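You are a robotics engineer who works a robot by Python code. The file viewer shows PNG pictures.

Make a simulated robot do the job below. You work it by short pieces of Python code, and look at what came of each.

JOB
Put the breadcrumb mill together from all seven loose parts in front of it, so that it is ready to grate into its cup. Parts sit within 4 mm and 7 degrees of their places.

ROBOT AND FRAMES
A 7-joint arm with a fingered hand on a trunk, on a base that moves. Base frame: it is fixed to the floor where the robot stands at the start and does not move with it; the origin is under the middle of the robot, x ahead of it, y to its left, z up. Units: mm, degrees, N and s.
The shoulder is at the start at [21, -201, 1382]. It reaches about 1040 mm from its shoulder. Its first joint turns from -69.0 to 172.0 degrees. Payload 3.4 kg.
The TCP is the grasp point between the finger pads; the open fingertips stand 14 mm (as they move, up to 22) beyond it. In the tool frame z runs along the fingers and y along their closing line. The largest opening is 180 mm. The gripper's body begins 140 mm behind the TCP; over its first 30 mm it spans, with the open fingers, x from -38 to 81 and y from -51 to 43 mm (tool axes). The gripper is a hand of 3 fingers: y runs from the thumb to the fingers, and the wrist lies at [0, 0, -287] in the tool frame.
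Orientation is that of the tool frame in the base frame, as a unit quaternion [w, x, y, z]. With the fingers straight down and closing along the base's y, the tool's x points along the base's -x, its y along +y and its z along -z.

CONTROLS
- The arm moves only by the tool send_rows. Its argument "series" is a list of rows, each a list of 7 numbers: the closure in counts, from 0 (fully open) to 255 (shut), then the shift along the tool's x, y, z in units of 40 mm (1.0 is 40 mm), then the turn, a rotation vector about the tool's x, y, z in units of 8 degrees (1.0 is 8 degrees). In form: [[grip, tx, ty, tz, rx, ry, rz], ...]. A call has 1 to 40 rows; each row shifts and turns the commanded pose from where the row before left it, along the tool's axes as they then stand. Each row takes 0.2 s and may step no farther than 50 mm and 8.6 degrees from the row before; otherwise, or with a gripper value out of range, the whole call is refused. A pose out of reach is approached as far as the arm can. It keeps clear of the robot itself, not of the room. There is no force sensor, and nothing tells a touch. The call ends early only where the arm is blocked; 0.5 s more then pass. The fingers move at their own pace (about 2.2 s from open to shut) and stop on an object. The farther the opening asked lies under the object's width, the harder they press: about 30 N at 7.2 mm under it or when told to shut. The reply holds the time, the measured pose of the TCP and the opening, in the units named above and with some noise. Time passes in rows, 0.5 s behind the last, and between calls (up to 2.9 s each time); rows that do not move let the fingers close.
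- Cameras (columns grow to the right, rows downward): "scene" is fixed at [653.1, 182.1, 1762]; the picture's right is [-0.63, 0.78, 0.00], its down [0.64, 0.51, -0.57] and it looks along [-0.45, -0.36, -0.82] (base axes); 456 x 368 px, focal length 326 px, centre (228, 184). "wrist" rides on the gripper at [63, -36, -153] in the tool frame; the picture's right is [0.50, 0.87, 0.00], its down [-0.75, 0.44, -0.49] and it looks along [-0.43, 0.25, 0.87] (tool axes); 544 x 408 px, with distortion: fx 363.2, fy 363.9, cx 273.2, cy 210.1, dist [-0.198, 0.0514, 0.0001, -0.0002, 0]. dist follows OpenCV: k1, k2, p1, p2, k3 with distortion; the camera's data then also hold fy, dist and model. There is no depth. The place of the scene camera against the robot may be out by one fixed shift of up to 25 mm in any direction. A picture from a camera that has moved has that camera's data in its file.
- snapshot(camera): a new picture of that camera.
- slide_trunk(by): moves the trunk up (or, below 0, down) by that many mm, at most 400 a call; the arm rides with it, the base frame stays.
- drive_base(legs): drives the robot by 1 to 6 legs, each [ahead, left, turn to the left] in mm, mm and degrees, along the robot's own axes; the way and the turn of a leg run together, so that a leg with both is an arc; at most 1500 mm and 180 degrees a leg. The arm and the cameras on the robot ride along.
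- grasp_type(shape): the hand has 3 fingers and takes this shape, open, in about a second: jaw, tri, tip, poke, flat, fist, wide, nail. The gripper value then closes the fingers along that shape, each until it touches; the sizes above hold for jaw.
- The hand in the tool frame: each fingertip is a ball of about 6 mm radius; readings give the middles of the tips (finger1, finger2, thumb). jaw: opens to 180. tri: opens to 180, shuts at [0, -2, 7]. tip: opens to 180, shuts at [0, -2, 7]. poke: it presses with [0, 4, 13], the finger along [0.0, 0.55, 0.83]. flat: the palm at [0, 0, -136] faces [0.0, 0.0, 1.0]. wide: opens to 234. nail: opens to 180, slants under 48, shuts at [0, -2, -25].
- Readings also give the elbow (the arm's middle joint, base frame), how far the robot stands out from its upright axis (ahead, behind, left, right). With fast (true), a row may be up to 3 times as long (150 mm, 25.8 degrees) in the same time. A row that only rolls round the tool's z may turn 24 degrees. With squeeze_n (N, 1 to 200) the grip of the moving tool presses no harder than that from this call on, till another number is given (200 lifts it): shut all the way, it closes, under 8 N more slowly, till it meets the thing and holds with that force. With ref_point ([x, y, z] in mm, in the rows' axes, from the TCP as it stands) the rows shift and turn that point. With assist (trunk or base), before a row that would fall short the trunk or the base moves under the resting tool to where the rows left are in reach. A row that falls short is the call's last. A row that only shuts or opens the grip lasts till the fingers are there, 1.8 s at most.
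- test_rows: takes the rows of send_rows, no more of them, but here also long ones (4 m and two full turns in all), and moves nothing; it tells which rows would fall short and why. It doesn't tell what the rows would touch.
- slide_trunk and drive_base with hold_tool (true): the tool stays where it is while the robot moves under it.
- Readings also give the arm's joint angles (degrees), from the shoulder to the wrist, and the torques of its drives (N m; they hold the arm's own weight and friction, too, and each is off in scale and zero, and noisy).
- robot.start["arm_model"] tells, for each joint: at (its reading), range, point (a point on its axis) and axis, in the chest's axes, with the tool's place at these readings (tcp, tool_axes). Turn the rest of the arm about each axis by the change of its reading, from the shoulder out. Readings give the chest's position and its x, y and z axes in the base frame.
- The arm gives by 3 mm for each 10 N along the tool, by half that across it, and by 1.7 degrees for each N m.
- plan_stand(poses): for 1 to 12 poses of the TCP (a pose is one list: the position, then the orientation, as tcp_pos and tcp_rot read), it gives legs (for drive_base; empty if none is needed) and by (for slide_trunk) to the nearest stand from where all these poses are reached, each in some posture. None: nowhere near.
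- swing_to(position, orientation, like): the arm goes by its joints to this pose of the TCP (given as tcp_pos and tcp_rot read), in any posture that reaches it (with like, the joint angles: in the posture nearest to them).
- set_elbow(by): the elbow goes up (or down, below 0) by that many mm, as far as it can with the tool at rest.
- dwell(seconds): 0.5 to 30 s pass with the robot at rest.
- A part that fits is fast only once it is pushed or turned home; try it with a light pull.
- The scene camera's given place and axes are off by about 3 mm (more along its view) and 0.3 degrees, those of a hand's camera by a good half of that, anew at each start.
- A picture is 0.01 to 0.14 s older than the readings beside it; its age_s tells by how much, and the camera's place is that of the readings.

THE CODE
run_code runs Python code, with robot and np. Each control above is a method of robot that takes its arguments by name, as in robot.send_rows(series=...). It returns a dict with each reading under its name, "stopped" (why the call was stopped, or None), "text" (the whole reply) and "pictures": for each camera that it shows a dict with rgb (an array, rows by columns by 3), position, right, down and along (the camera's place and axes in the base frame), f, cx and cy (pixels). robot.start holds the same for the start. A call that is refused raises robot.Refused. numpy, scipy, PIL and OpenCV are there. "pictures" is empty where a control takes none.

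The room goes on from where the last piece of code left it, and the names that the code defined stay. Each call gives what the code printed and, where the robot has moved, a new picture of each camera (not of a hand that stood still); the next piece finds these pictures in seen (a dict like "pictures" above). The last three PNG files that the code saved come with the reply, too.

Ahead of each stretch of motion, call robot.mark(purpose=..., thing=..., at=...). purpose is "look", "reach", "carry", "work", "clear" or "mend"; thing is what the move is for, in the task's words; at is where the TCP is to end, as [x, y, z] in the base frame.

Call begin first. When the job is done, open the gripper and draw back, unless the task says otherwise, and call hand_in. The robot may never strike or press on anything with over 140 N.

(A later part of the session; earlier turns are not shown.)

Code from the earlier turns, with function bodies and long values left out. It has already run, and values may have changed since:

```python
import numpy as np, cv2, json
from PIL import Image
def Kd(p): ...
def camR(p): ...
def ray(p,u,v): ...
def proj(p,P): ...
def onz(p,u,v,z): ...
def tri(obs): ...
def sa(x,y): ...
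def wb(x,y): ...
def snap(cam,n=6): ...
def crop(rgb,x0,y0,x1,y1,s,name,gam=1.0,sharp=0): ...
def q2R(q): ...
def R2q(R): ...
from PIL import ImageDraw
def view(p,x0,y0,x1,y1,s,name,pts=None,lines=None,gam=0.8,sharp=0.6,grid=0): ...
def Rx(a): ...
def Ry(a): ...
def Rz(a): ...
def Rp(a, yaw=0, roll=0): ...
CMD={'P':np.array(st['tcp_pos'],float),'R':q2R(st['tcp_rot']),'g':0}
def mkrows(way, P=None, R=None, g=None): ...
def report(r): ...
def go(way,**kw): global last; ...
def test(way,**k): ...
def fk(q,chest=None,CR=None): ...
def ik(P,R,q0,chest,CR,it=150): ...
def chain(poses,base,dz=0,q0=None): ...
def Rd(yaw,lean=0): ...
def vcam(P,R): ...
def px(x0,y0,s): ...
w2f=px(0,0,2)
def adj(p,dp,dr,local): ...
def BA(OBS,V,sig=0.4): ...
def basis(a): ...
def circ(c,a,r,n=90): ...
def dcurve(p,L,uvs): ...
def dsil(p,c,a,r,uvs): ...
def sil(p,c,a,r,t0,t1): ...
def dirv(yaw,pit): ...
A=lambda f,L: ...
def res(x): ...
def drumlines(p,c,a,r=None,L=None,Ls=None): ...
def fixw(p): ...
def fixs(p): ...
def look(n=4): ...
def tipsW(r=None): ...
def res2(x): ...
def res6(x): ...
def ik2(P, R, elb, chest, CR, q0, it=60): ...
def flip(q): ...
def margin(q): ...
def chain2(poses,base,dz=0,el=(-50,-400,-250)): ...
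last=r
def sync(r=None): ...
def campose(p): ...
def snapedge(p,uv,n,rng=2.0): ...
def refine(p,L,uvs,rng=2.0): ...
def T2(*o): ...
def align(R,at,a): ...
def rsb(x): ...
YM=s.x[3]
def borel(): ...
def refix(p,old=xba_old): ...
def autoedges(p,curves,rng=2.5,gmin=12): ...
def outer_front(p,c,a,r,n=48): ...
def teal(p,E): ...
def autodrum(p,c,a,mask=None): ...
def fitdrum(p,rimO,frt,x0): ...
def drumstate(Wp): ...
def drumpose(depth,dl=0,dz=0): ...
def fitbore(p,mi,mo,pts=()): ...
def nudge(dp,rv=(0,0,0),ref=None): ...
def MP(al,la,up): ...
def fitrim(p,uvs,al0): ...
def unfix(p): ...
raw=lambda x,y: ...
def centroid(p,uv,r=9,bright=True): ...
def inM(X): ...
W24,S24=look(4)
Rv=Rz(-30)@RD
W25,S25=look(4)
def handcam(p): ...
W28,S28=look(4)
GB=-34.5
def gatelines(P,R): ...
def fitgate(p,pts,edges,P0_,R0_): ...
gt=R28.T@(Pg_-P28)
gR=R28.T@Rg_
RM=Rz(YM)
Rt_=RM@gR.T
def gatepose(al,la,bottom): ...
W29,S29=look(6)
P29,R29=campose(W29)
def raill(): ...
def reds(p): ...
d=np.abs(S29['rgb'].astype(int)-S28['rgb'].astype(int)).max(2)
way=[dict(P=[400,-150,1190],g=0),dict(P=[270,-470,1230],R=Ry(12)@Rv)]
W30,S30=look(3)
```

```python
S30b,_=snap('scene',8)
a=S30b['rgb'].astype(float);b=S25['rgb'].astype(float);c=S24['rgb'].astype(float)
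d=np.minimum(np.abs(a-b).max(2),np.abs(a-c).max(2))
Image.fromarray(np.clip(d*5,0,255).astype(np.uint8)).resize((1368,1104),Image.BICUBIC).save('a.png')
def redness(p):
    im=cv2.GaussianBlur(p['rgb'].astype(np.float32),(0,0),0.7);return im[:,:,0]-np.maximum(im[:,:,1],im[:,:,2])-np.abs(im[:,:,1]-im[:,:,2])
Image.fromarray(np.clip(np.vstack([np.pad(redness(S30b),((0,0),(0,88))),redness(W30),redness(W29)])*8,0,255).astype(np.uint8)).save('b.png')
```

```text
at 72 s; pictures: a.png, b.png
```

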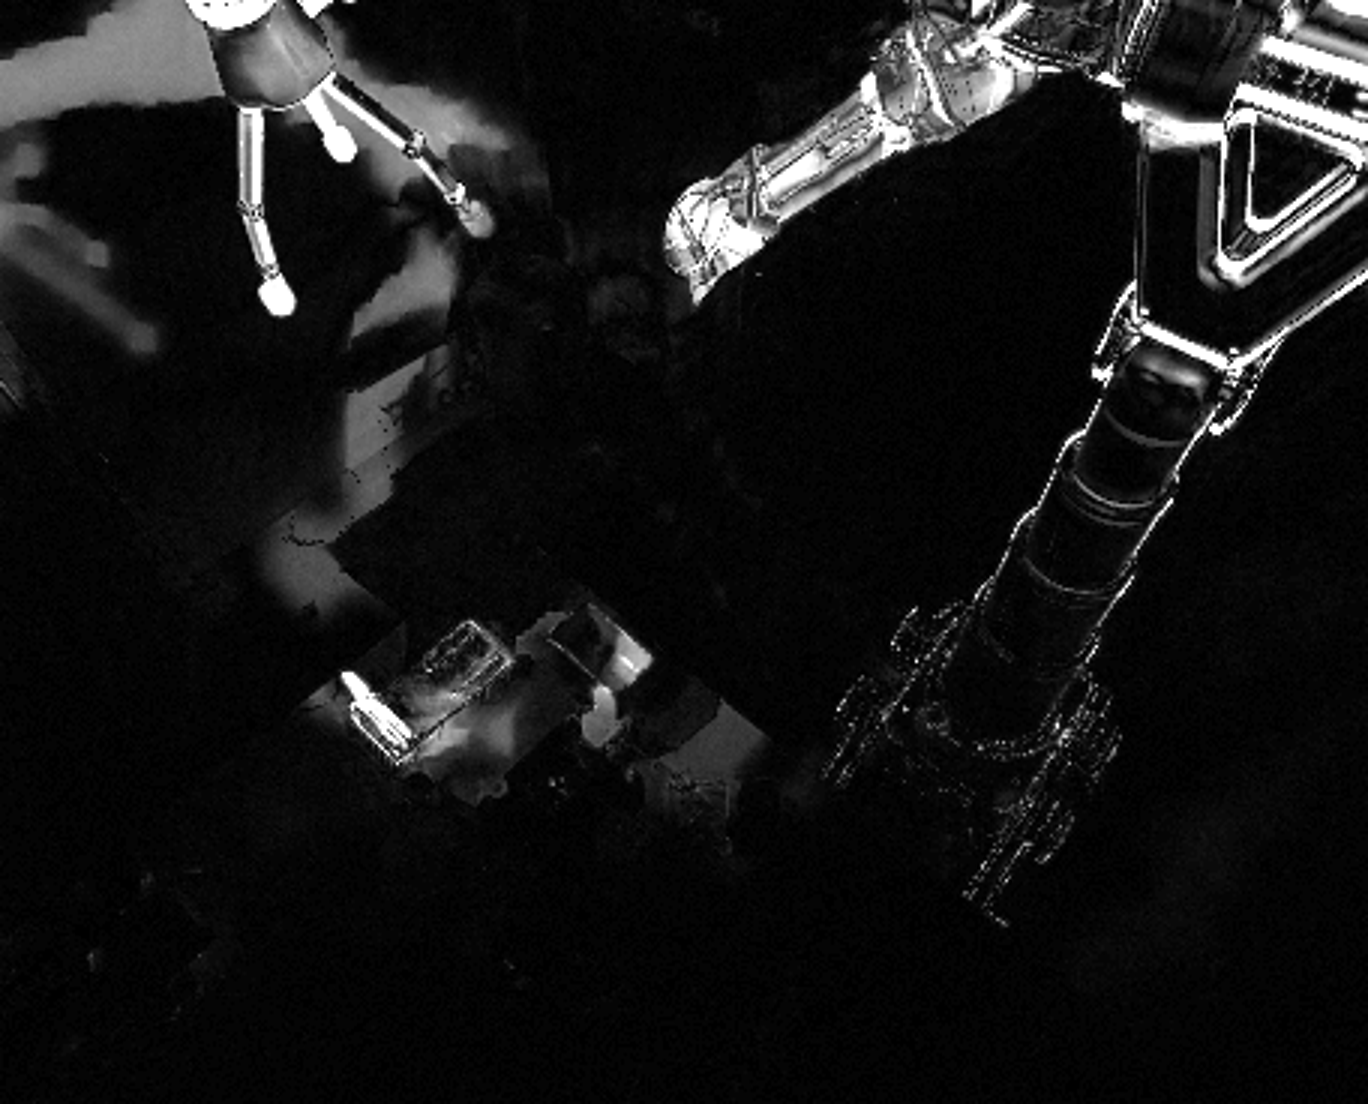

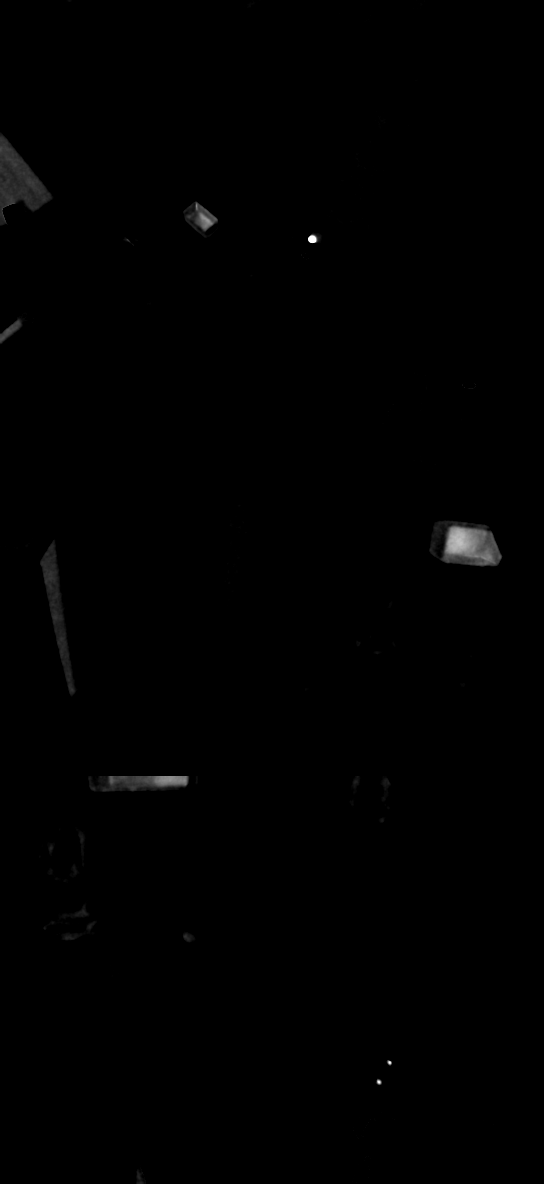

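```python
way=[dict(P=[430,-380,1330],R=Ry(-22)@Rv)]
print(test(way))
r=go(way)
W31,_=snap('wrist',4);W31=fixw(W31)
print(reds(W31))
view(W31,0,0,544,408,2,'b.png')
```

```text
every row is in reach
fingertips at the last pose, as now bent (base frame): [[389.0, -298.0, 1305.0], [522.0, -382.0, 1361.0], [388.0, -464.0, 1307.0]]
t 74.3 stopped None | tcp [ 431.  -383.5 1331.5] err [ 1.  -3.5  1.5] roterr [ 0.   0.1 -0.1] w 179.9
 tips [[83.4, 47.7, 8.6], [-83.5, 47.8, 7.2], [0.4, -96.3, 7.1]] 
 q [113.0, 72.5, -88.1, 96.5, 90.3, -93.0, -35.8] tau [13.85, -6.72, 10.67, -0.18, -0.9, 0.33, 0.13] elbow [-11.5, -428.0, 1452.4] base [-163.5, 128.6, 0.2] chest [-164.2, 119.7, 1391.7]
[([398.0, 361.0], 28)]
at 74 s; pictures: scene, wrist, b.png
```

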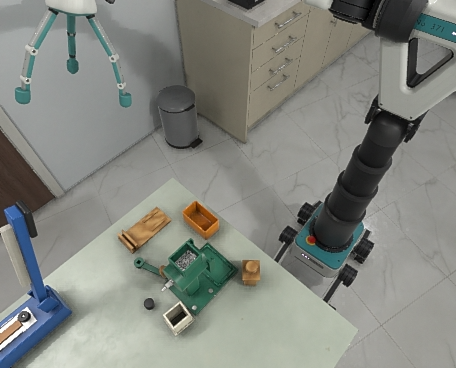

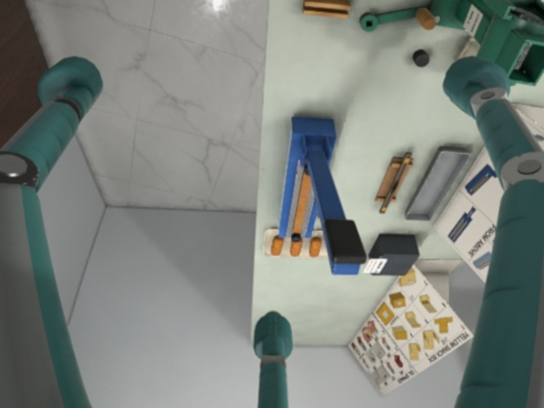

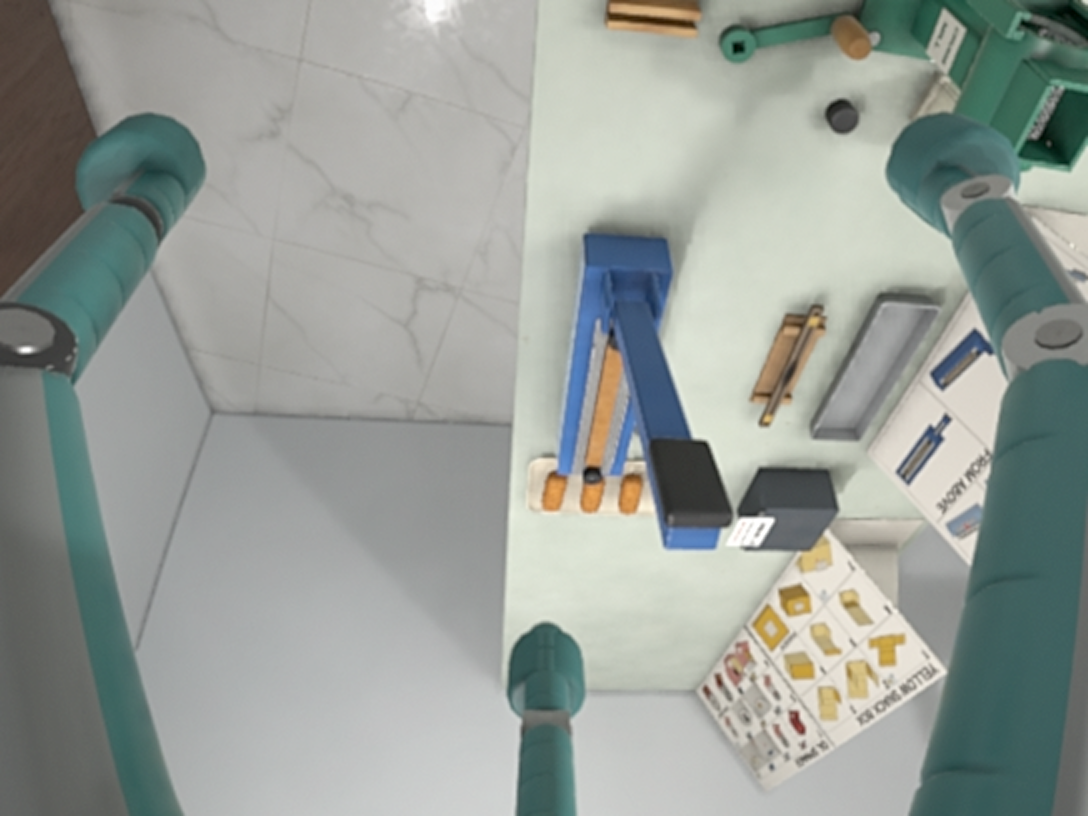

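```python
way=[dict(P=[400,60,1300],R=Rz(75)@Ry(-12)@Rv)]
print(test(way))
r=go(way)
W32,_=snap('wrist',4);W32=fixw(W32)
print(reds(W32))
view(W32,0,0,544,408,2,'b.png')
```

```text
every row is in reach
fingertips at the last pose, as now bent (base frame): [[308.0, 37.0, 1282.0], [426.0, 151.0, 1313.0], [469.0, -7.0, 1283.0]]
t 77.3 stopped None | tcp [ 397.2   57.6 1302. ] err [-2.8 -2.4  2. ] roterr [-0.2 -0.  -0.1] w 179.9
 tips [[83.4, 47.7, 8.6], [-83.5, 47.8, 7.2], [0.4, -96.3, 7.1]] 
 q [108.2, 37.0, -82.6, 102.2, 109.5, -92.8, -66.2] tau [20.24, -1.08, 10.64, -1.75, -0.87, 0.26, 0.07] elbow [163.3, -276.0, 1489.0] base [-163.5, 128.7, 0.2] chest [-162.9, 124.3, 1382.7]
[([200.0, 183.0], 463)]
at 77 s; pictures: scene, wrist, b.png
```

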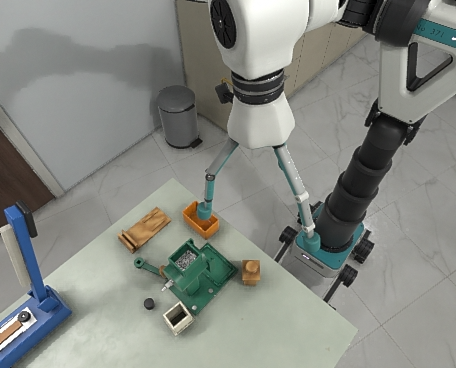

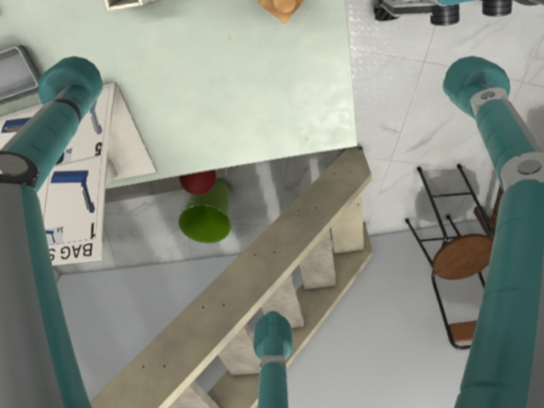

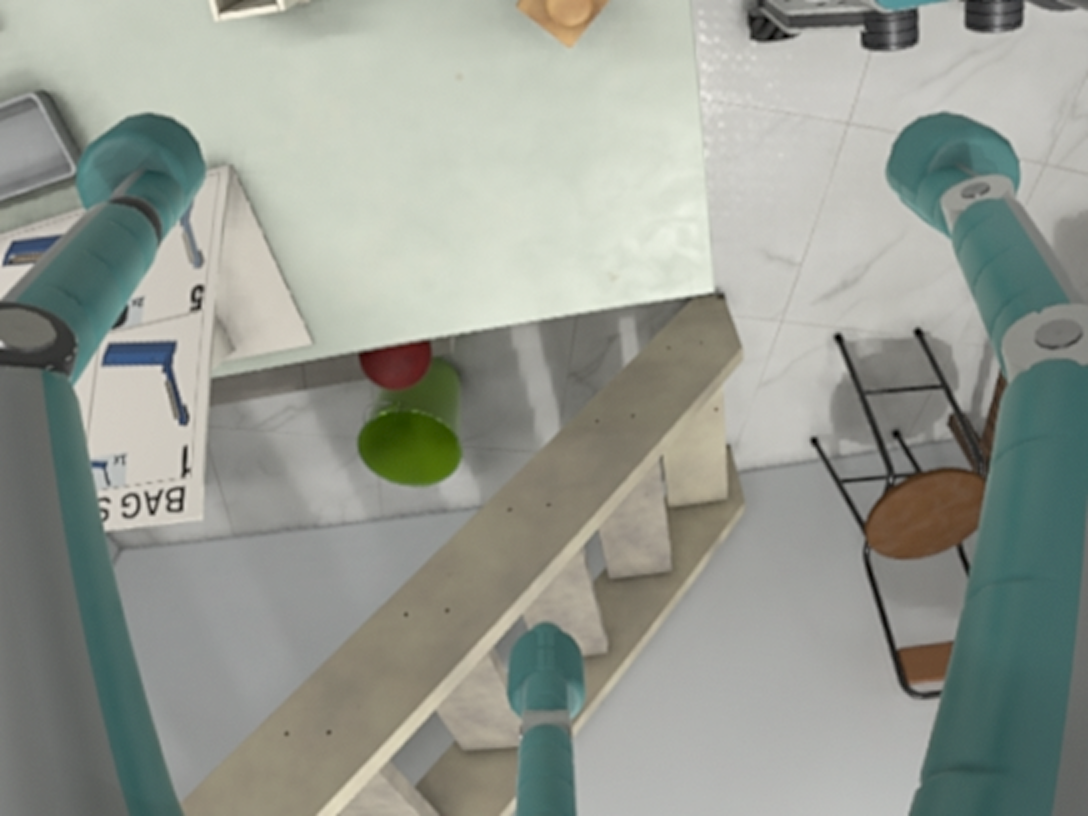

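```python
for n,uv in {'stair near foot':(722,296),'stair far foot':(730,450),'wall':(400,515),'wall corner':(120,545),'bucket':(430,385),'chair':(838,338)}.items(): print(n,onz(W32,*w2f(*uv),0))
print('table left edge',onz(W32,*w2f(714,292),860),onz(W32,*w2f(215,375),860),'card',onz(W32,*w2f(230,167),860),onz(W32,*w2f(312,345),860))
print('far',onz(W31,*w2f(505,690),860),'room corner',onz(W31,*w2f(213,412),0),'card',onz(W31,*w2f(870,452),860))
def fingermask(p):
    im=p['rgb'];m=np.zeros(im.shape[:2],np.uint8)
    for poly in([(38,80),(75,55),(104,75),(85,125),(40,190),(92,408),(0,408),(0,150)],[(252,312),(294,312),(290,408),(256,408)],[(442,70),(490,55),(512,80),(544,150),(544,408),(458,408),(502,185),(445,100)]):
        cv2.fillPoly(m,[np.array(poly,np.int32)],1)
    return m
TO=np.array([261.,-372]);TU=dirv(-4.2,0)[:2];TV=np.array([-TU[1],TU[0]])
def floormap(pics,name,z=0):
    xs=np.arange(-1800,2600,5.);ys=np.arange(-1700,1900,5.)
    X,Yy=np.meshgrid(xs[::-1],ys[::-1],indexing='ij');G=np.c_[X.ravel(),Yy.ravel(),np.full(X.size,z)]
    out=np.zeros((X.size,3),np.uint8);best=np.full(X.size,1e9)
    for p,wr in pics:
        Q=(G-p['position'])@camR(p);ok=(Q[:,2]>50)&(np.hypot(Q[:,0],Q[:,1])<1.25*Q[:,2]);uv=proj(p,G);h,w=p['rgb'].shape[:2]
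        ok&=(uv[:,0]>0)&(uv[:,0]<w-1)&(uv[:,1]>0)&(uv[:,1]<h-1)
        ui=np.clip(np.nan_to_num(uv[:,0]),0,w-1).round().astype(int);vi=np.clip(np.nan_to_num(uv[:,1]),0,h-1).round().astype(int)
        if wr: ok&=fingermask(p)[vi,ui]==0
        if p['position'][2]>860:
            t=(860-p['position'][2])/(z-p['position'][2]);H=p['position'][:2]+t*(G[:,:2]-p['position'][:2])-TO
            ok&=~((H@TU>0)&(H@TU<1500)&(H@TV>0)&(H@TV<706))
        d=np.linalg.norm(G-p['position'],axis=1);ok&=d<best;out[ok]=p['rgb'][vi[ok],ui[ok]];best[ok]=d[ok]
    im=Image.fromarray(out.reshape(X.shape+(3,)));d=ImageDraw.Draw(im);f=lambda P:((ys[-1]-P[1])/5,(xs[-1]-P[0])/5)
    d.polygon([f(TO),f(TO+TU*1500),f(TO+TU*1500+TV*706),f(TO+TV*706)],outline=(255,255,0))
    for gx in range(-1500,2600,500):
        for gy in range(-1500,1900,500): d.text(f((gx,gy)),'+%d,%d'%(gx/100,gy/100),fill=(0,120,255))
    im.save(name)
PICS=[(fixs(S30b),0),(W30,1),(W31,1),(W32,1)]
floormap(PICS,'a.png')
```

```text
stair near foot [198.1 916.9  -0. ]
stair far foot [ 227.  1421.4    0. ]
wall [1214.7 1438.1    0. ]
wall corner [2237.6 1356.9    0. ]
bucket [946.7 992.8   0. ]
chair [ -76.8 1107.5    0. ]
table left edge [309.4 336.7 860. ] [818.3 300.4 860. ] card [687.  104.2 860. ] [699.  294.7 860. ]
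far [2144.1 -482.4  860. ] room corner [ 2074.8 -1467.5     0. ] card [1114.4   85.3  860. ]
at 77 s; pictures: a.png
```

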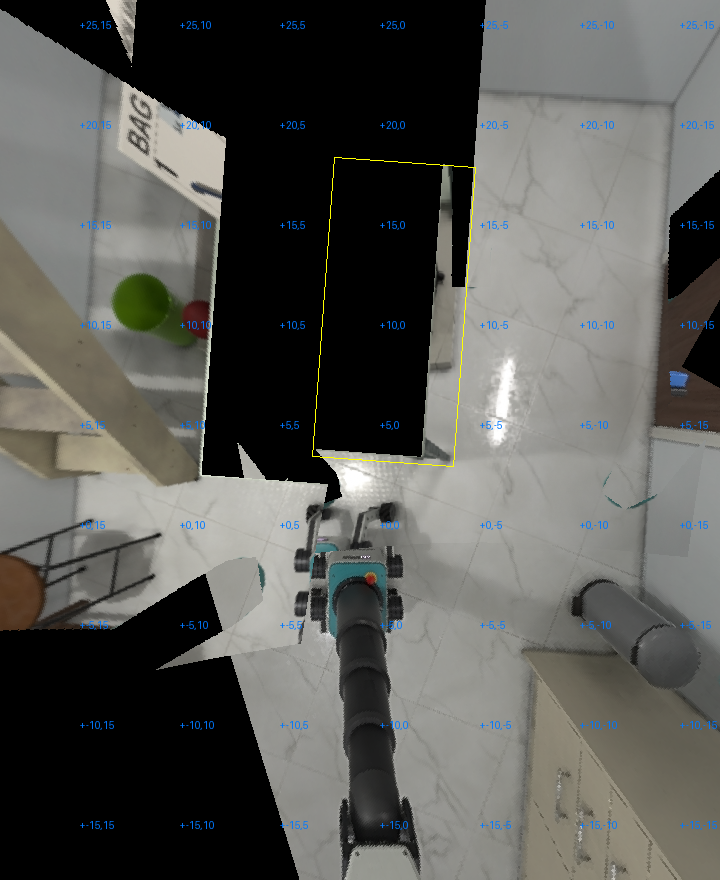

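```python
way=[dict(P=[330,420,1170],R=Rz(20)@Rx(6)@Rv)]
print(test(way))
r=go(way)
W33,_=snap('wrist',4);W33=fixw(W33)
print(reds(W33))
view(W33,0,0,544,408,2,'b.png')
```

```text
every row is in reach
fingertips at the last pose, as now bent (base frame): [[257.0, 481.0, 1170.0], [421.0, 452.0, 1162.0], [313.0, 325.0, 1154.0]]
t 80.5 stopped None | tcp [ 331.9  419.  1169.3] err [ 1.9 -1.  -0.7] roterr [-0.2 -0.1 -0.1] w 179.9
 tips [[83.4, 47.7, 8.6], [-83.5, 47.8, 7.2], [0.4, -96.3, 7.1]] 
 q [103.7, -12.6, -94.0, 73.4, 106.9, -81.9, 5.4] tau [21.04, 3.96, 9.71, -1.91, -0.92, 0.12, 0.06] elbow [209.9, 44.8, 1465.6] base [-163.6, 128.5, 0.2] chest [-164.0, 129.3, 1383.2]
[([277.0, 234.0], 758)]
at 81 s; pictures: scene, wrist, b.png
```

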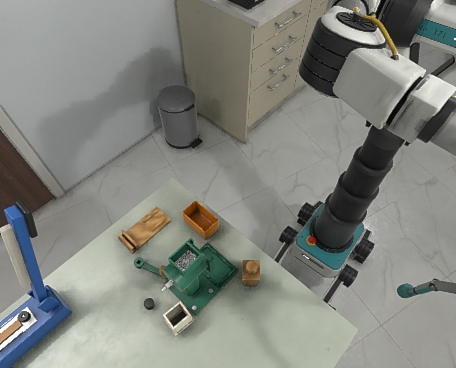

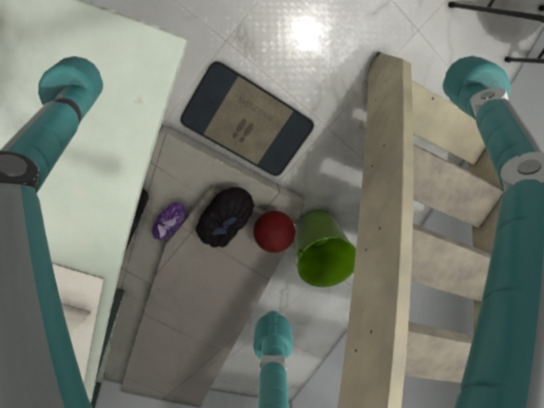

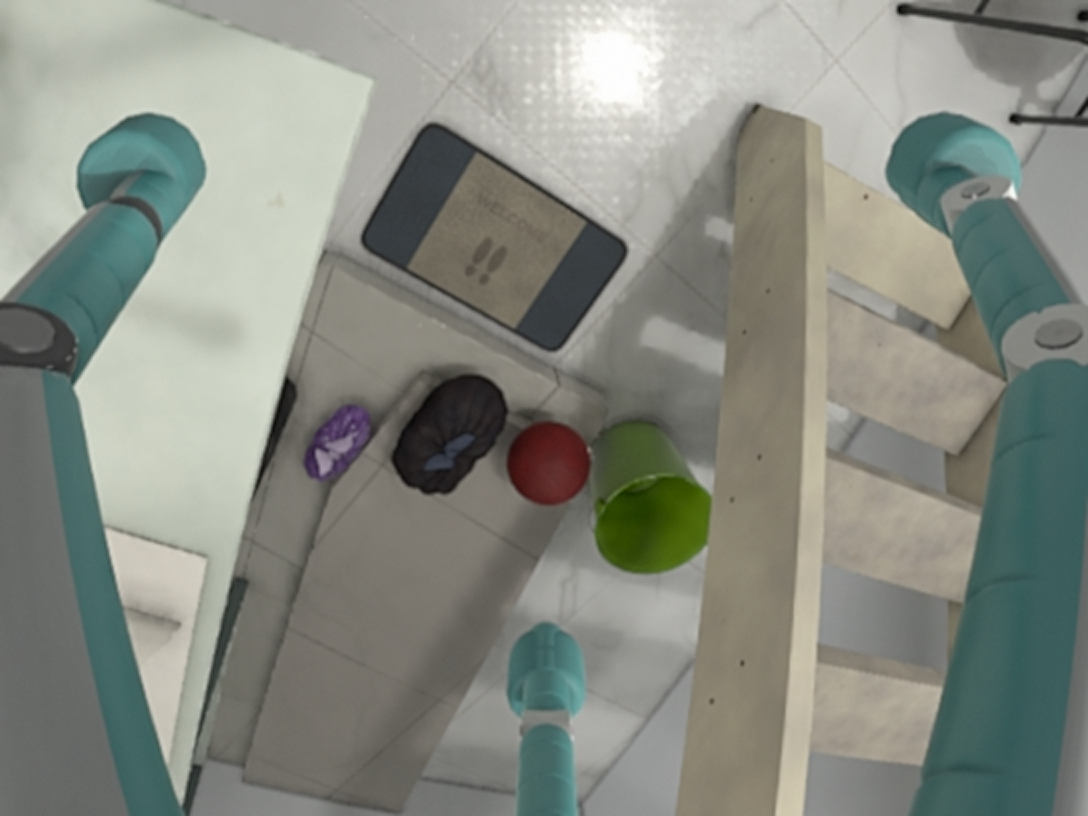

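```python
way=[dict(P=[170,380,1150],R=Rz(125)@Ry(-12)@Rv)]
print(test(way))
r=go(way)
W34,_=snap('wrist',4);W34=fixw(W34)
print(reds(W34))
view(W34,0,0,544,408,2,'b.png')
PICS+=[(W33,1),(W34,1)];floormap(PICS,'a.png')
```

```text
every row is in reach
fingertips at the last pose, as now bent (base frame): [[128.0, 294.0, 1132.0], [116.0, 458.0, 1162.0], [265.0, 389.0, 1133.0]]
t 84.7 stopped None | tcp [ 168.8  378.4 1146.4] err [-1.2 -1.6 -3.6] roterr [-0.2  0.  -0. ] w 179.9
 tips [[83.4, 47.7, 8.6], [-83.5, 47.8, 7.2], [0.4, -96.3, 7.1]] 
 q [96.8, -0.7, -87.8, 109.9, 100.0, -78.4, -74.4] tau [18.03, 0.54, 11.13, -1.1, -0.91, 0.27, 0.17] elbow [235.0, -33.4, 1431.5] base [-163.6, 128.6, 0.2] chest [-163.9, 128.2, 1385.2]
[]
at 85 s; pictures: scene, wrist, b.png, a.png
```

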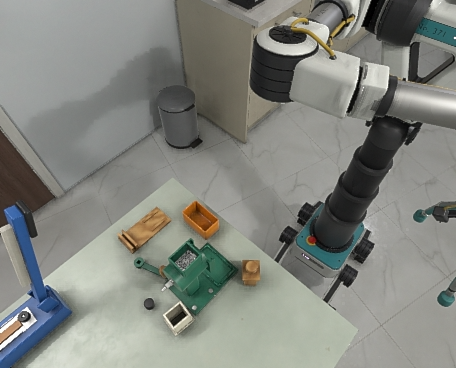

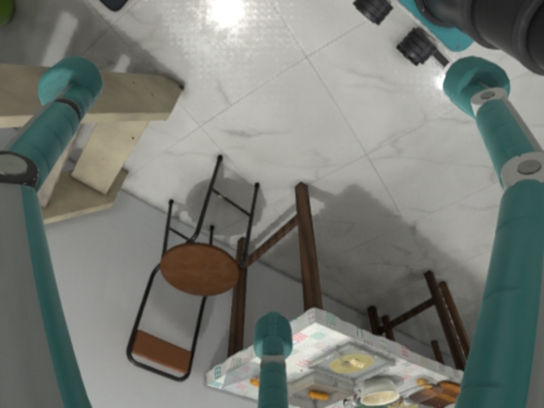

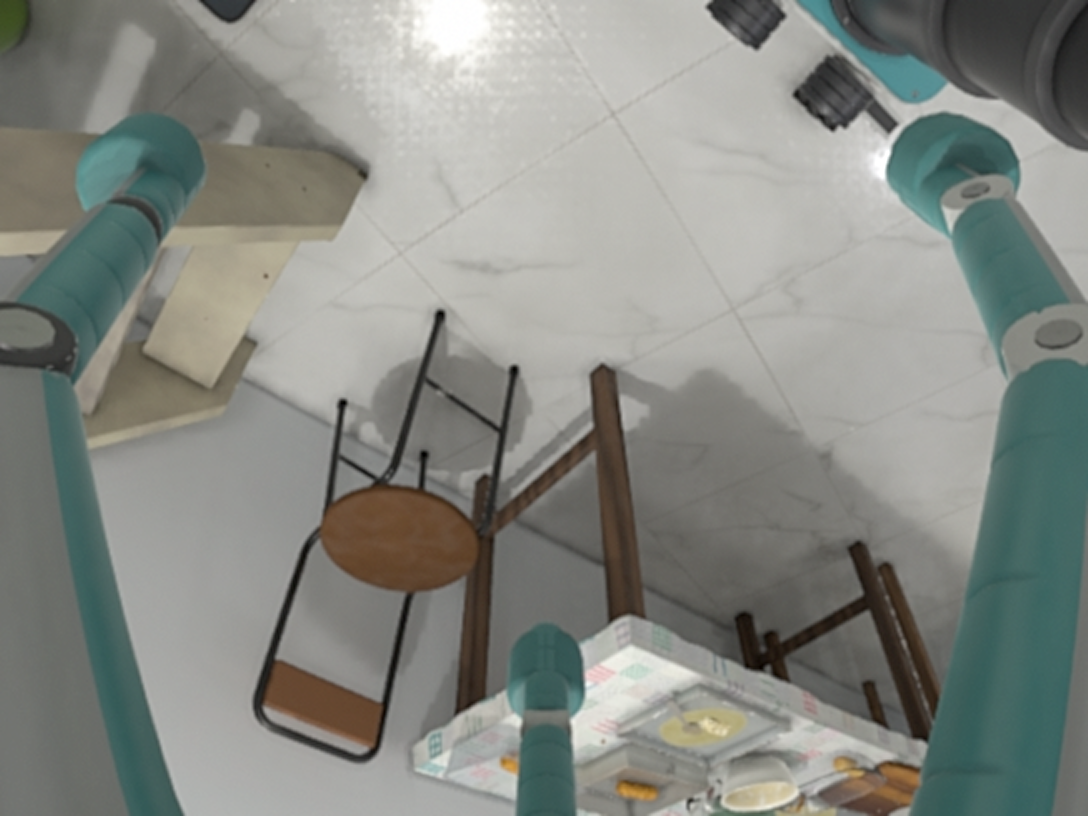

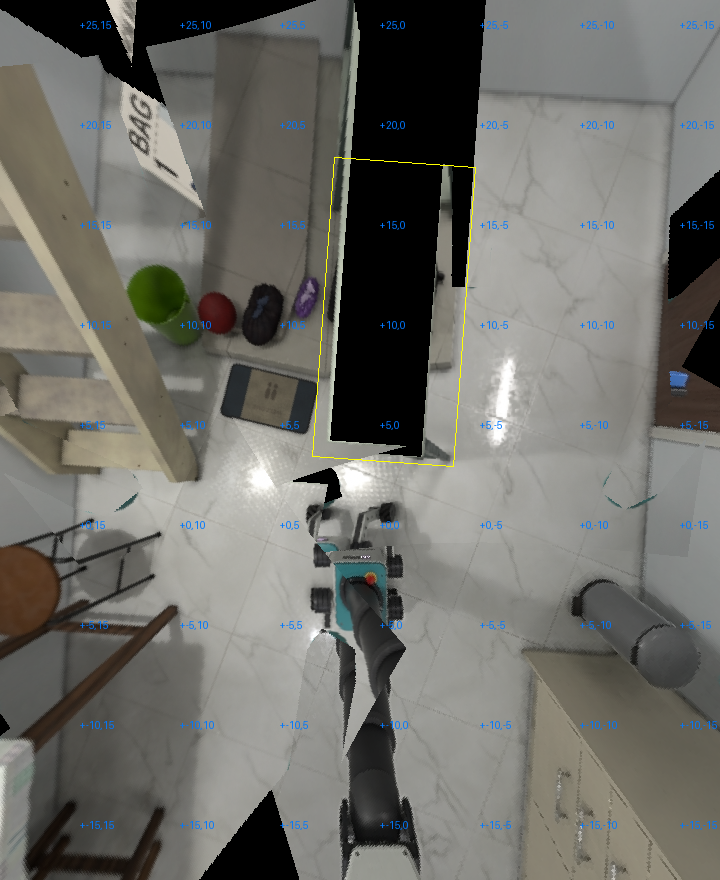

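```python
way=[dict(P=[200,0,1120],R=Rz(50)@Ry(-15)@Rv,v=48,w=8.4),dict(P=[150,-230,960],R=Rz(5)@Ry(-22)@Rv,v=45,w=8.4),dict(P=[150,-230,660],R=Rz(8)@Ry(-22)@Rv,v=45)]
print(test(way))
r=go(way)
W35,_=snap('wrist',4);W35=fixw(W35)
print(reds(W35))
view(W35,0,0,544,408,2,'b.png',gam=0.6)
```

```text
would fall short: row 7, 8, 9, 10, 11, 12, 13, 14, 15, 16, 17, 18, 19, 20, 21, 22, 23 (row 7: joint 3, 4, 5 at its end (1 is at the shoulder); short by 19.0 mm and 4.0 degrees; another posture of the arm reaches the last pose; with assist the robot looks for a place from which the rows are in reach)
fingertips at the last pose, as now bent (base frame): [[97.0, -155.0, 635.0], [241.0, -219.0, 691.0], [120.0, -320.0, 636.0]]
t 88.3 stopped None | tcp [ 191.9  103.7 1129.6] err [ 41.9 333.7 469.6] roterr [-5.3  6.1 62.8] w 179.9
 tips [[83.1, 47.5, 7.1], [-83.5, 47.8, 7.2], [0.4, -96.3, 7.1]] 
 q [158.4, -0.5, -146.4, 141.4, 162.4, -9.1, -82.8] tau [11.7, 3.26, 2.76, -4.54, -0.36, 0.12, 0.05] elbow [18.6, -48.2, 1731.6] base [-163.6, 128.7, 0.2] chest [-165.5, 125.4, 1382.8]
[]
at 88 s; pictures: scene, wrist, b.png
```

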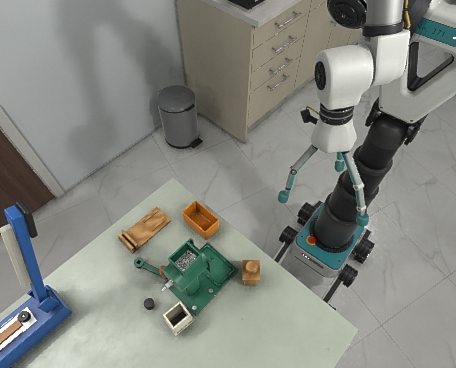

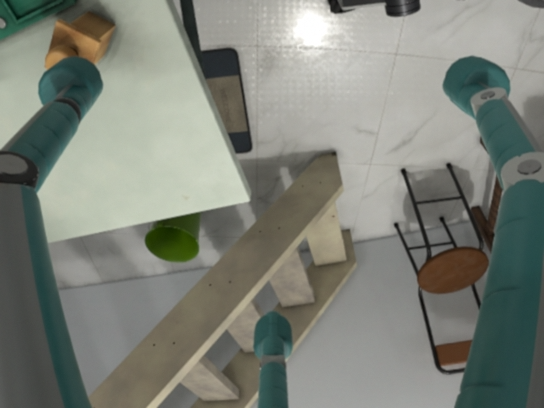

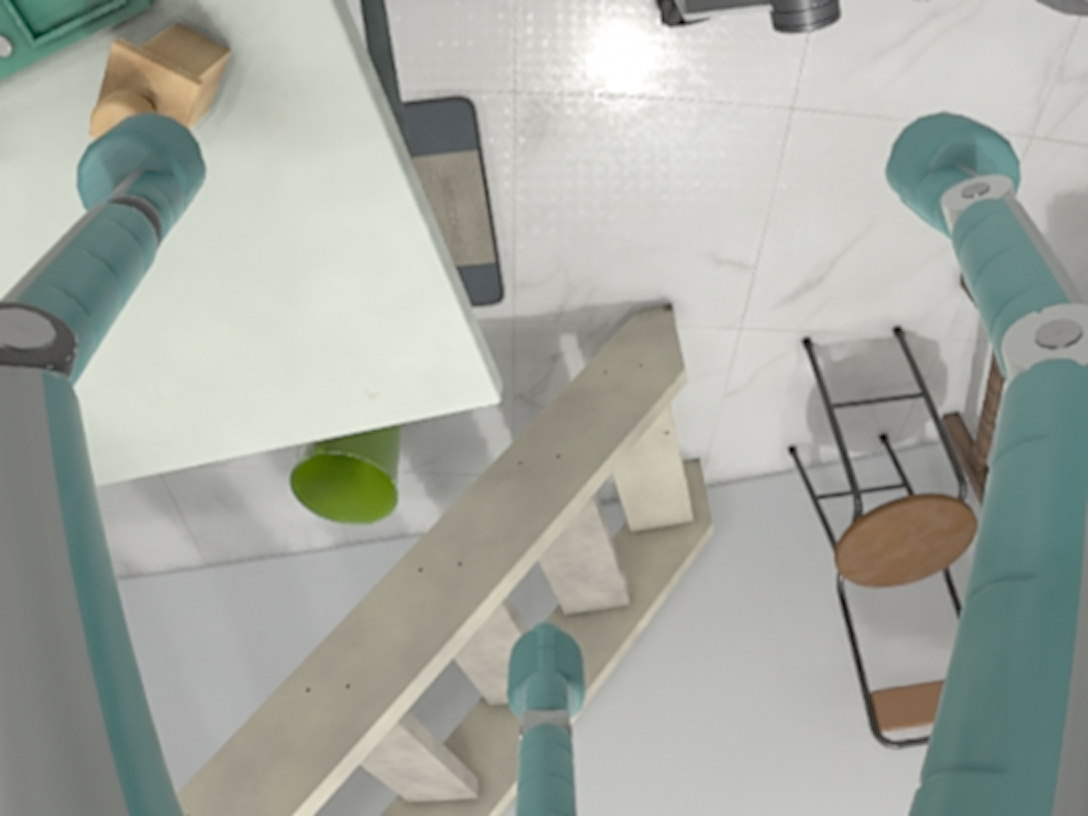

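```python
sync()
_go=go
def go(way,check=True,**kw):
    global last
    rows,poses=mkrows(way)
    if check and len(rows)<=40:
        t=robot.test_rows(series=rows)['text']
        if not t.startswith('every row'): print('NOT SENT:',t);return None
    r=_go(way,**kw)
    if np.linalg.norm(np.array(r['tcp_pos'])-CMD['P'])>15: print('far from aim');sync()
    return r
Ru=Rz(8)@Ry(-22)@Rv
for mid in([380,-20,1180],[330,-60,1150],[420,-100,1150]):
    way=[dict(P=mid,R=Rz(40)@Ry(-15)@Rv,v=48,w=8.4),dict(P=[170,-300,1000],R=Ru,v=48,w=8.4),dict(P=[150,-280,660],v=48)]
    print(mid,test(way).split('\n')[0])
def chestof(r=None):
    r=r or last;return np.array(r['chest position']),np.array(r['chest axes']).T
ch,CR=chestof();q0=np.array(last['joint angles'])
q1,e,pts=ik2(np.array([190,-300,1080.]),Ru,ch+[0,-600,-200],ch,CR,[30,60,-50,120,40,-70,-50]);print(q1,e,pts[3])
for t in np.linspace(0,1,7):
    p,R,pts,_=fk(q0+(q1-q0)*t,ch,CR);print(p.round(),pts[3].round(),pts[5].round())
```

```text
[380, -20, 1180] would fall short: row 1, 2, 3, 4, 5, 6, 7, 8, 9, 10, 11, 12, 13, 14, 15, 16, 17, 18, 19, 20, 21, 22 (row 1: joint 3, 5 at its end (1 is at the shoulder); short by 45.0 mm and 7.0 degrees; another posture of the arm reaches the last pose; with assist the robot looks for a place from which the rows are in reach)
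[330, -60, 1150] would fall short: row 1, 2, 3, 4, 5, 6, 7, 8, 9, 10, 11, 12, 13, 14, 15, 16, 17, 18, 19, 20 (row 1: joint 3, 5 at its end (1 is at the shoulder); short by 43.0 mm and 6.0 degrees; another posture of the arm reaches the last pose; with assist the robot looks for a place from which the rows are in reach)
[420, -100, 1150] would fall short: row 1, 2, 3, 4, 5, 6, 7, 8, 9, 10, 11, 12, 13, 14, 15, 16, 17, 18, 19, 20, 21, 22, 23 (row 1: joint 3, 5 at its end (1 is at the shoulder); short by 43.0 mm and 4.0 degrees; another posture of the arm reaches the last pose; with assist the robot looks for a place from which the rows are in reach)
[ 145.6  126.7 -137.8  146.2   66.   -94.2  -40.4] 5.684341886080802e-14 [-244.4 -389.9 1196.5]
[ 191.  110. 1130.] [  23.  -44. 1731.] [ 166.   46. 1409.]
[ 182.   95. 1165.] [  28. -184. 1709.] [ 186.    4. 1437.]
[ 197.   53. 1188.] [  11. -309. 1642.] [ 197.  -54. 1454.]
[ 225.  -12. 1192.] [ -31. -401. 1542.] [ 196. -124. 1456.]
[ 250.  -99. 1178.] [ -92. -448. 1423.] [ 178. -198. 1438.]
[ 247. -202. 1141.] [-167. -444. 1303.] [ 140. -265. 1400.]
[ 190. -300. 1080.] [-244. -390. 1197.] [  83. -315. 1346.]
at 88 s; pictures: scene, wrist
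```

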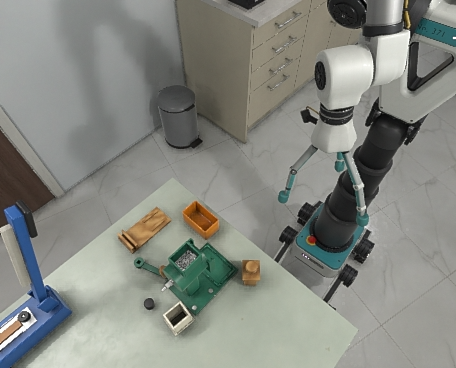

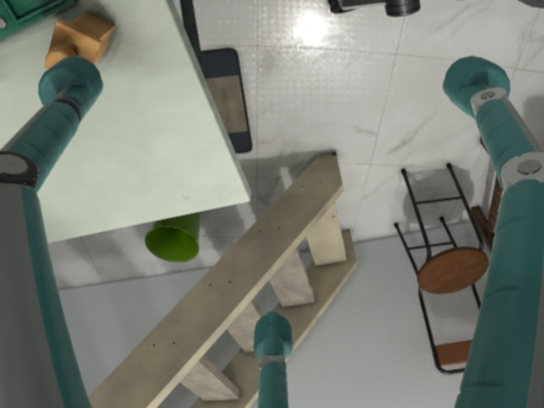

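```python
Pt=np.array([190,-330,1000.])
q1,e,pts=ik2(Pt,Ru,ch+[150,-600,-100],ch,CR,[30,70,-45,115,45,-70,-45]);print(q1,e,pts[3],margin(q1))
for t in np.linspace(0,1,7):
    p,R,pts,_=fk(q0+(q1-q0)*t,ch,CR);print(p.round(),pts[3].round(),pts[5].round())
```

```text
[ 62.2 109.6 -95.9 138.6  56.9 -42.7 -25.8] 2.5421149729252077e-13 [-232.1 -440.9 1428.8] 5.366307415826327
[ 191.  110. 1130.] [  23.  -44. 1731.] [ 166.   46. 1409.]
[ 146.  176. 1122.] [ 103. -163. 1664.] [ 187.   47. 1376.]
[ 152.  199. 1133.] [ 131. -273. 1560.] [ 209.   17. 1349.]
[ 200.  165. 1125.] [  93. -364. 1454.] [ 224.  -49. 1315.]
[ 251.   61. 1080.] [  -1. -426. 1383.] [ 213. -145. 1277.]
[ 257. -114. 1019.] [-123. -453. 1373.] [ 162. -253. 1252.]
[ 190. -330. 1000.] [-232. -441. 1429.] [  83. -345. 1266.]
at 88 s; pictures: none, as the robot has not moved
```

```python
Pt=np.array([175,-370,980.]);Ru=Rz(15)@Ry(-22)@Rv
q1,e,pts=ik2(Pt,Ru,ch+[250,-600,-250],ch,CR,[30,70,-45,115,45,-70,-45]);print(q1,e,pts[3],margin(q1))
for t in np.linspace(0,1,7):
    p,R,pts,_=fk(q0+(q1-q0)*t,ch,CR);print(p.round(),end=' ')
r=robot.swing_to(position=Pt.tolist(),orientation=R2q(Ru),like=q1.tolist());last=r;CMD['P']=Pt.copy();CMD['R']=Ru.copy();report(r)
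r=go([dict(P=[140,-330,900],v=45),dict(P=[140,-300,650],v=45)])
W35,_=snap('wrist',4);W35=fixw(W35)
print(reds(W35))
view(W35,0,0,544,408,2,'b.png',gam=0.6)
```

```text
[  98.2  115.6 -121.8  132.3   67.9  -52.6  -53.2] 7.031142602530156e-13 [-281.4 -426.9 1348.7] 11.674918029781566
[ 191.  110. 1130.] [ 185.  144. 1142.] [ 213.  137. 1153.] [ 259.   81. 1142.] [ 293.  -28. 1100.] [ 277. -185. 1036.] [ 175. -370.  980.] t 93.4 stopped None | tcp [ 173.4 -369.4  980.2] err [-1.6  0.6  0.2] roterr [ 0.3  0.2 -0. ] w 179.9
 tips [[83.1, 47.5, 7.1], [-83.5, 47.8, 7.2], [0.4, -96.3, 7.1]] 
 q [91.5, 114.2, -117.4, 133.9, 66.8, -50.4, -49.8] tau [-0.21, -0.49, 8.99, 2.47, -1.06, 0.23, 0.16] elbow [-278.4, -433.7, 1365.7] base [-163.6, 128.6, 0.2] chest [-166.7, 120.9, 1383.7]
t 96.1 stopped None | tcp [ 139.6 -300.7  649.9] err [-0.4 -0.7 -0.1] roterr [-0.  -0.2 -0. ] w 179.9
 tips [[83.1, 47.5, 7.1], [-83.5, 47.8, 7.2], [0.4, -96.3, 7.1]] 
 q [40.4, 69.5, -120.8, 84.0, -53.2, -13.9, 78.0] tau [6.71, 13.01, 3.26, 1.73, 0.0, -0.15, 0.06] elbow [-52.5, -421.1, 1251.4] base [-163.5, 128.6, 0.2] chest [-165.6, 120.8, 1384.3]
[([209.0, 337.0], 71), ([194.0, 339.0], 7), ([202.0, 339.0], 4), ([222.0, 340.0], 2), ([192.0, 343.0], 2)]
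at 96 s; pictures: scene, wrist, b.png
```

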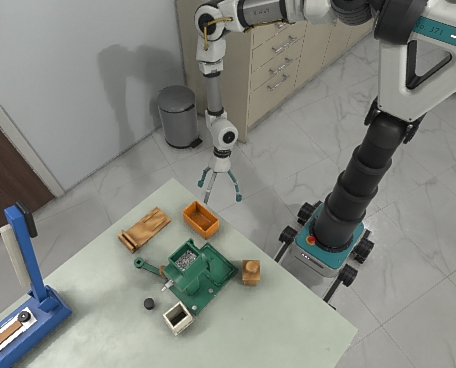

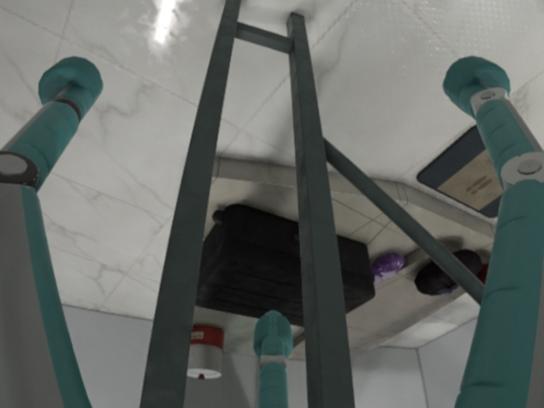

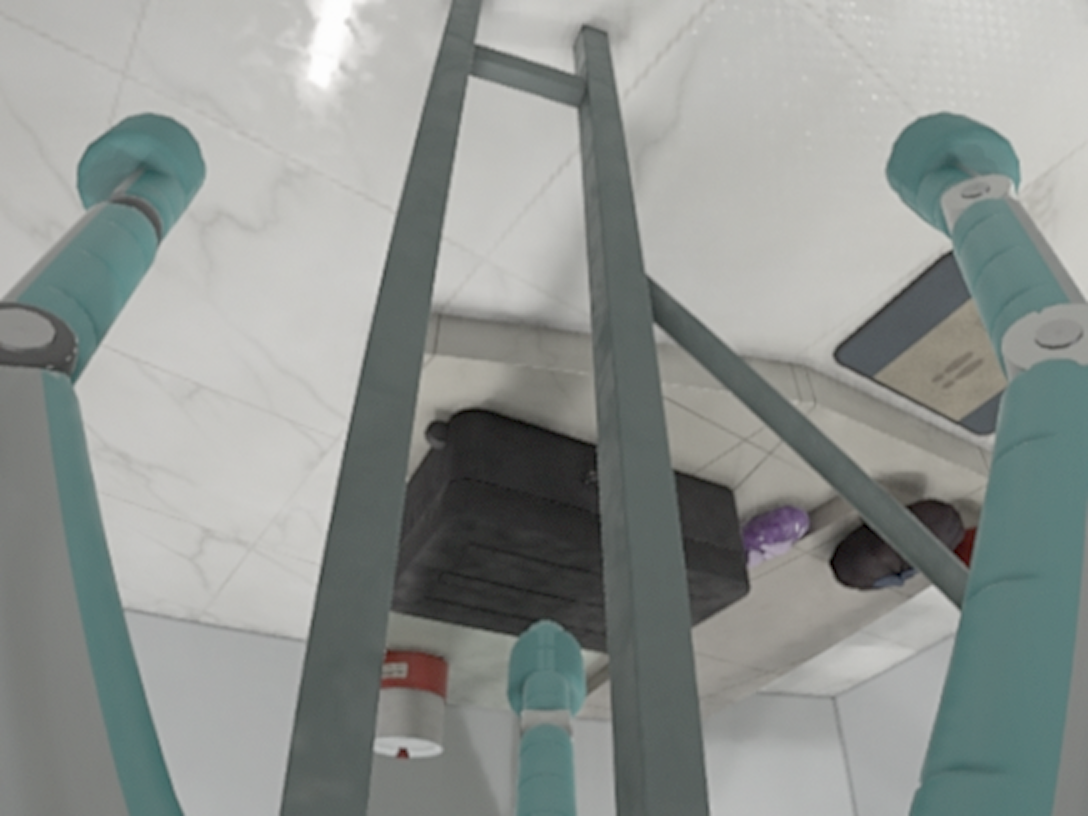

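```python
for way in([dict(P=[90,-350,740],R=Rz(95)@Ry(-18)@Rv,w=8.4),dict(P=[60,-380,850],R=Rz(172)@Ry(-15)@Rv,w=8.4)],):
    r=go(way)
if r:
    W36,_=snap('wrist',4);W36=fixw(W36)
    print(reds(W36))
    view(W36,0,0,544,408,2,'b.png',gam=0.6)
    PICS+=[(W35,1),(W36,1)];floormap(PICS,'a.png')
```

```text
t 101.3 stopped None | tcp [  59.2 -380.3  851.1] err [-0.8 -0.3  1.1] roterr [0.2 0.2 0.1] w 179.9
 tips [[83.1, 47.5, 7.1], [-83.5, 47.8, 7.2], [0.4, -96.3, 7.1]] 
 q [1.7, 91.5, -44.6, 97.4, -90.3, 61.7, -45.8] tau [6.18, 20.6, 8.37, 0.09, 0.71, 0.25, 0.05] elbow [-123.0, -454.5, 1368.1] base [-163.5, 128.6, 0.2] chest [-165.4, 120.0, 1383.1]
[]
at 101 s; pictures: scene, wrist, b.png, a.png
```

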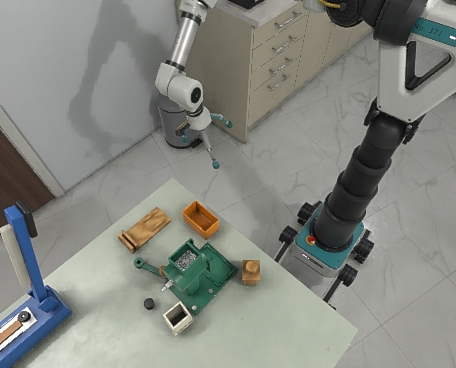

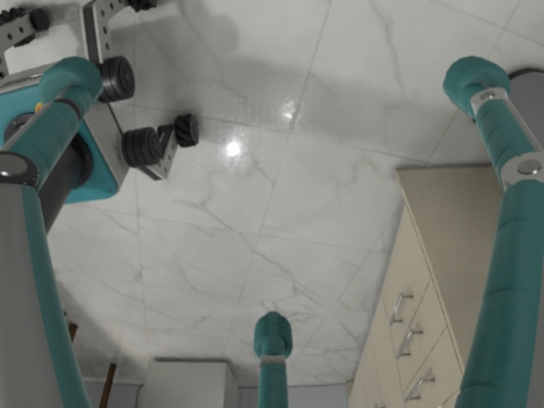

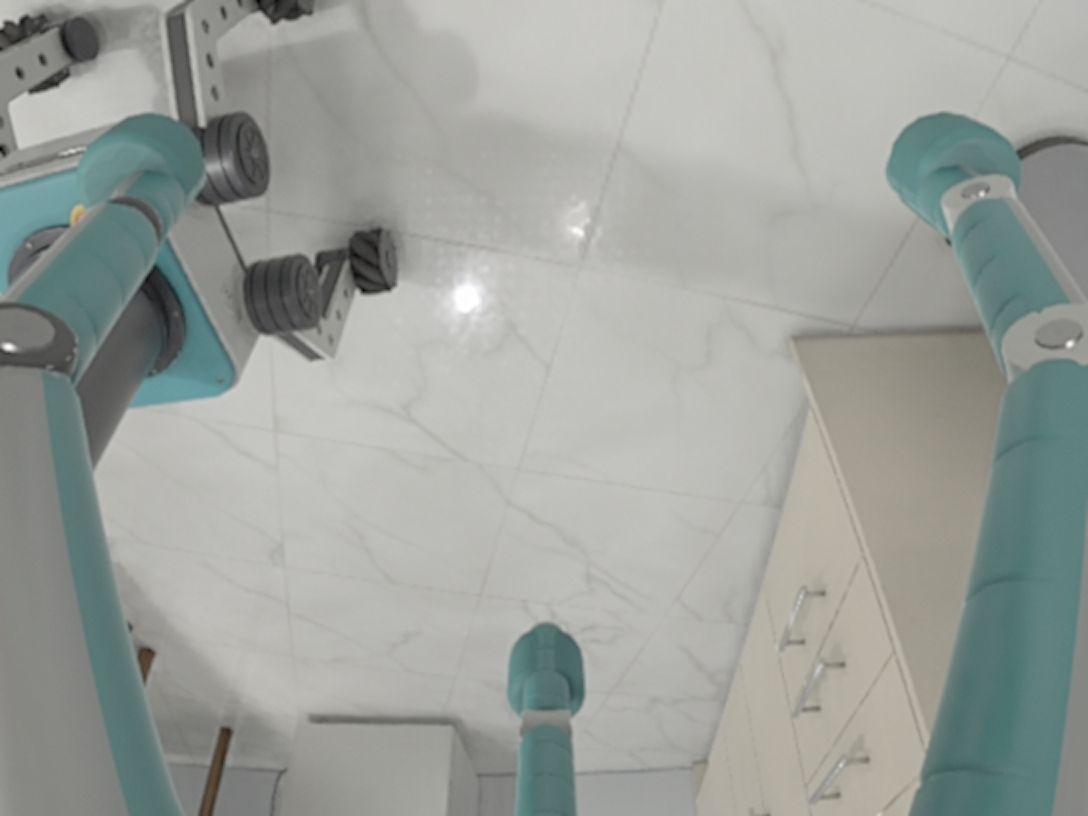

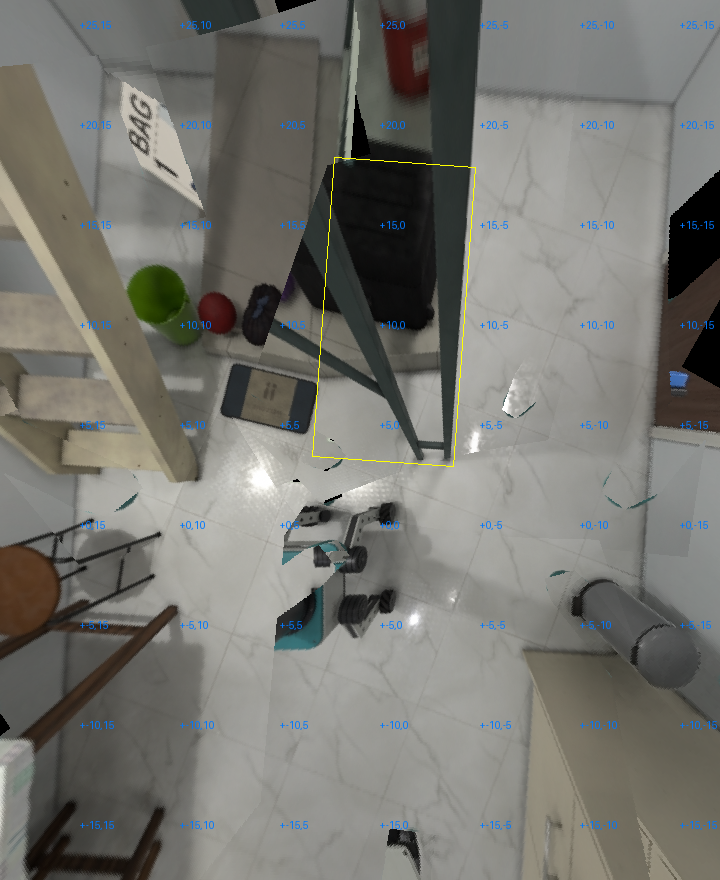

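```python
def hot(p):
    im=cv2.GaussianBlur(p['rgb'].astype(np.float32),(0,0),0.6)
    sc=(im[:,:,0]-np.maximum(im[:,:,1],im[:,:,2])-0.9*np.abs(im[:,:,1]-im[:,:,2]))
    g=(p['rgb'].mean(2,keepdims=True)*0.6).repeat(3,2);g[:,:,0]+=np.clip((sc-2)*25,0,255)
    return np.clip(g,0,255).astype(np.uint8)
Image.fromarray(np.vstack([np.hstack([hot(W31),hot(W32)]),np.hstack([hot(W33),hot(W34)]),np.hstack([hot(W35),hot(W36)])])).save('a.png')
view(W31,240,90,544,400,4,'b.png')
view(W29,330,150,544,408,4,'c.png')
```

```text
at 101 s; pictures: a.png, b.png, c.png
```

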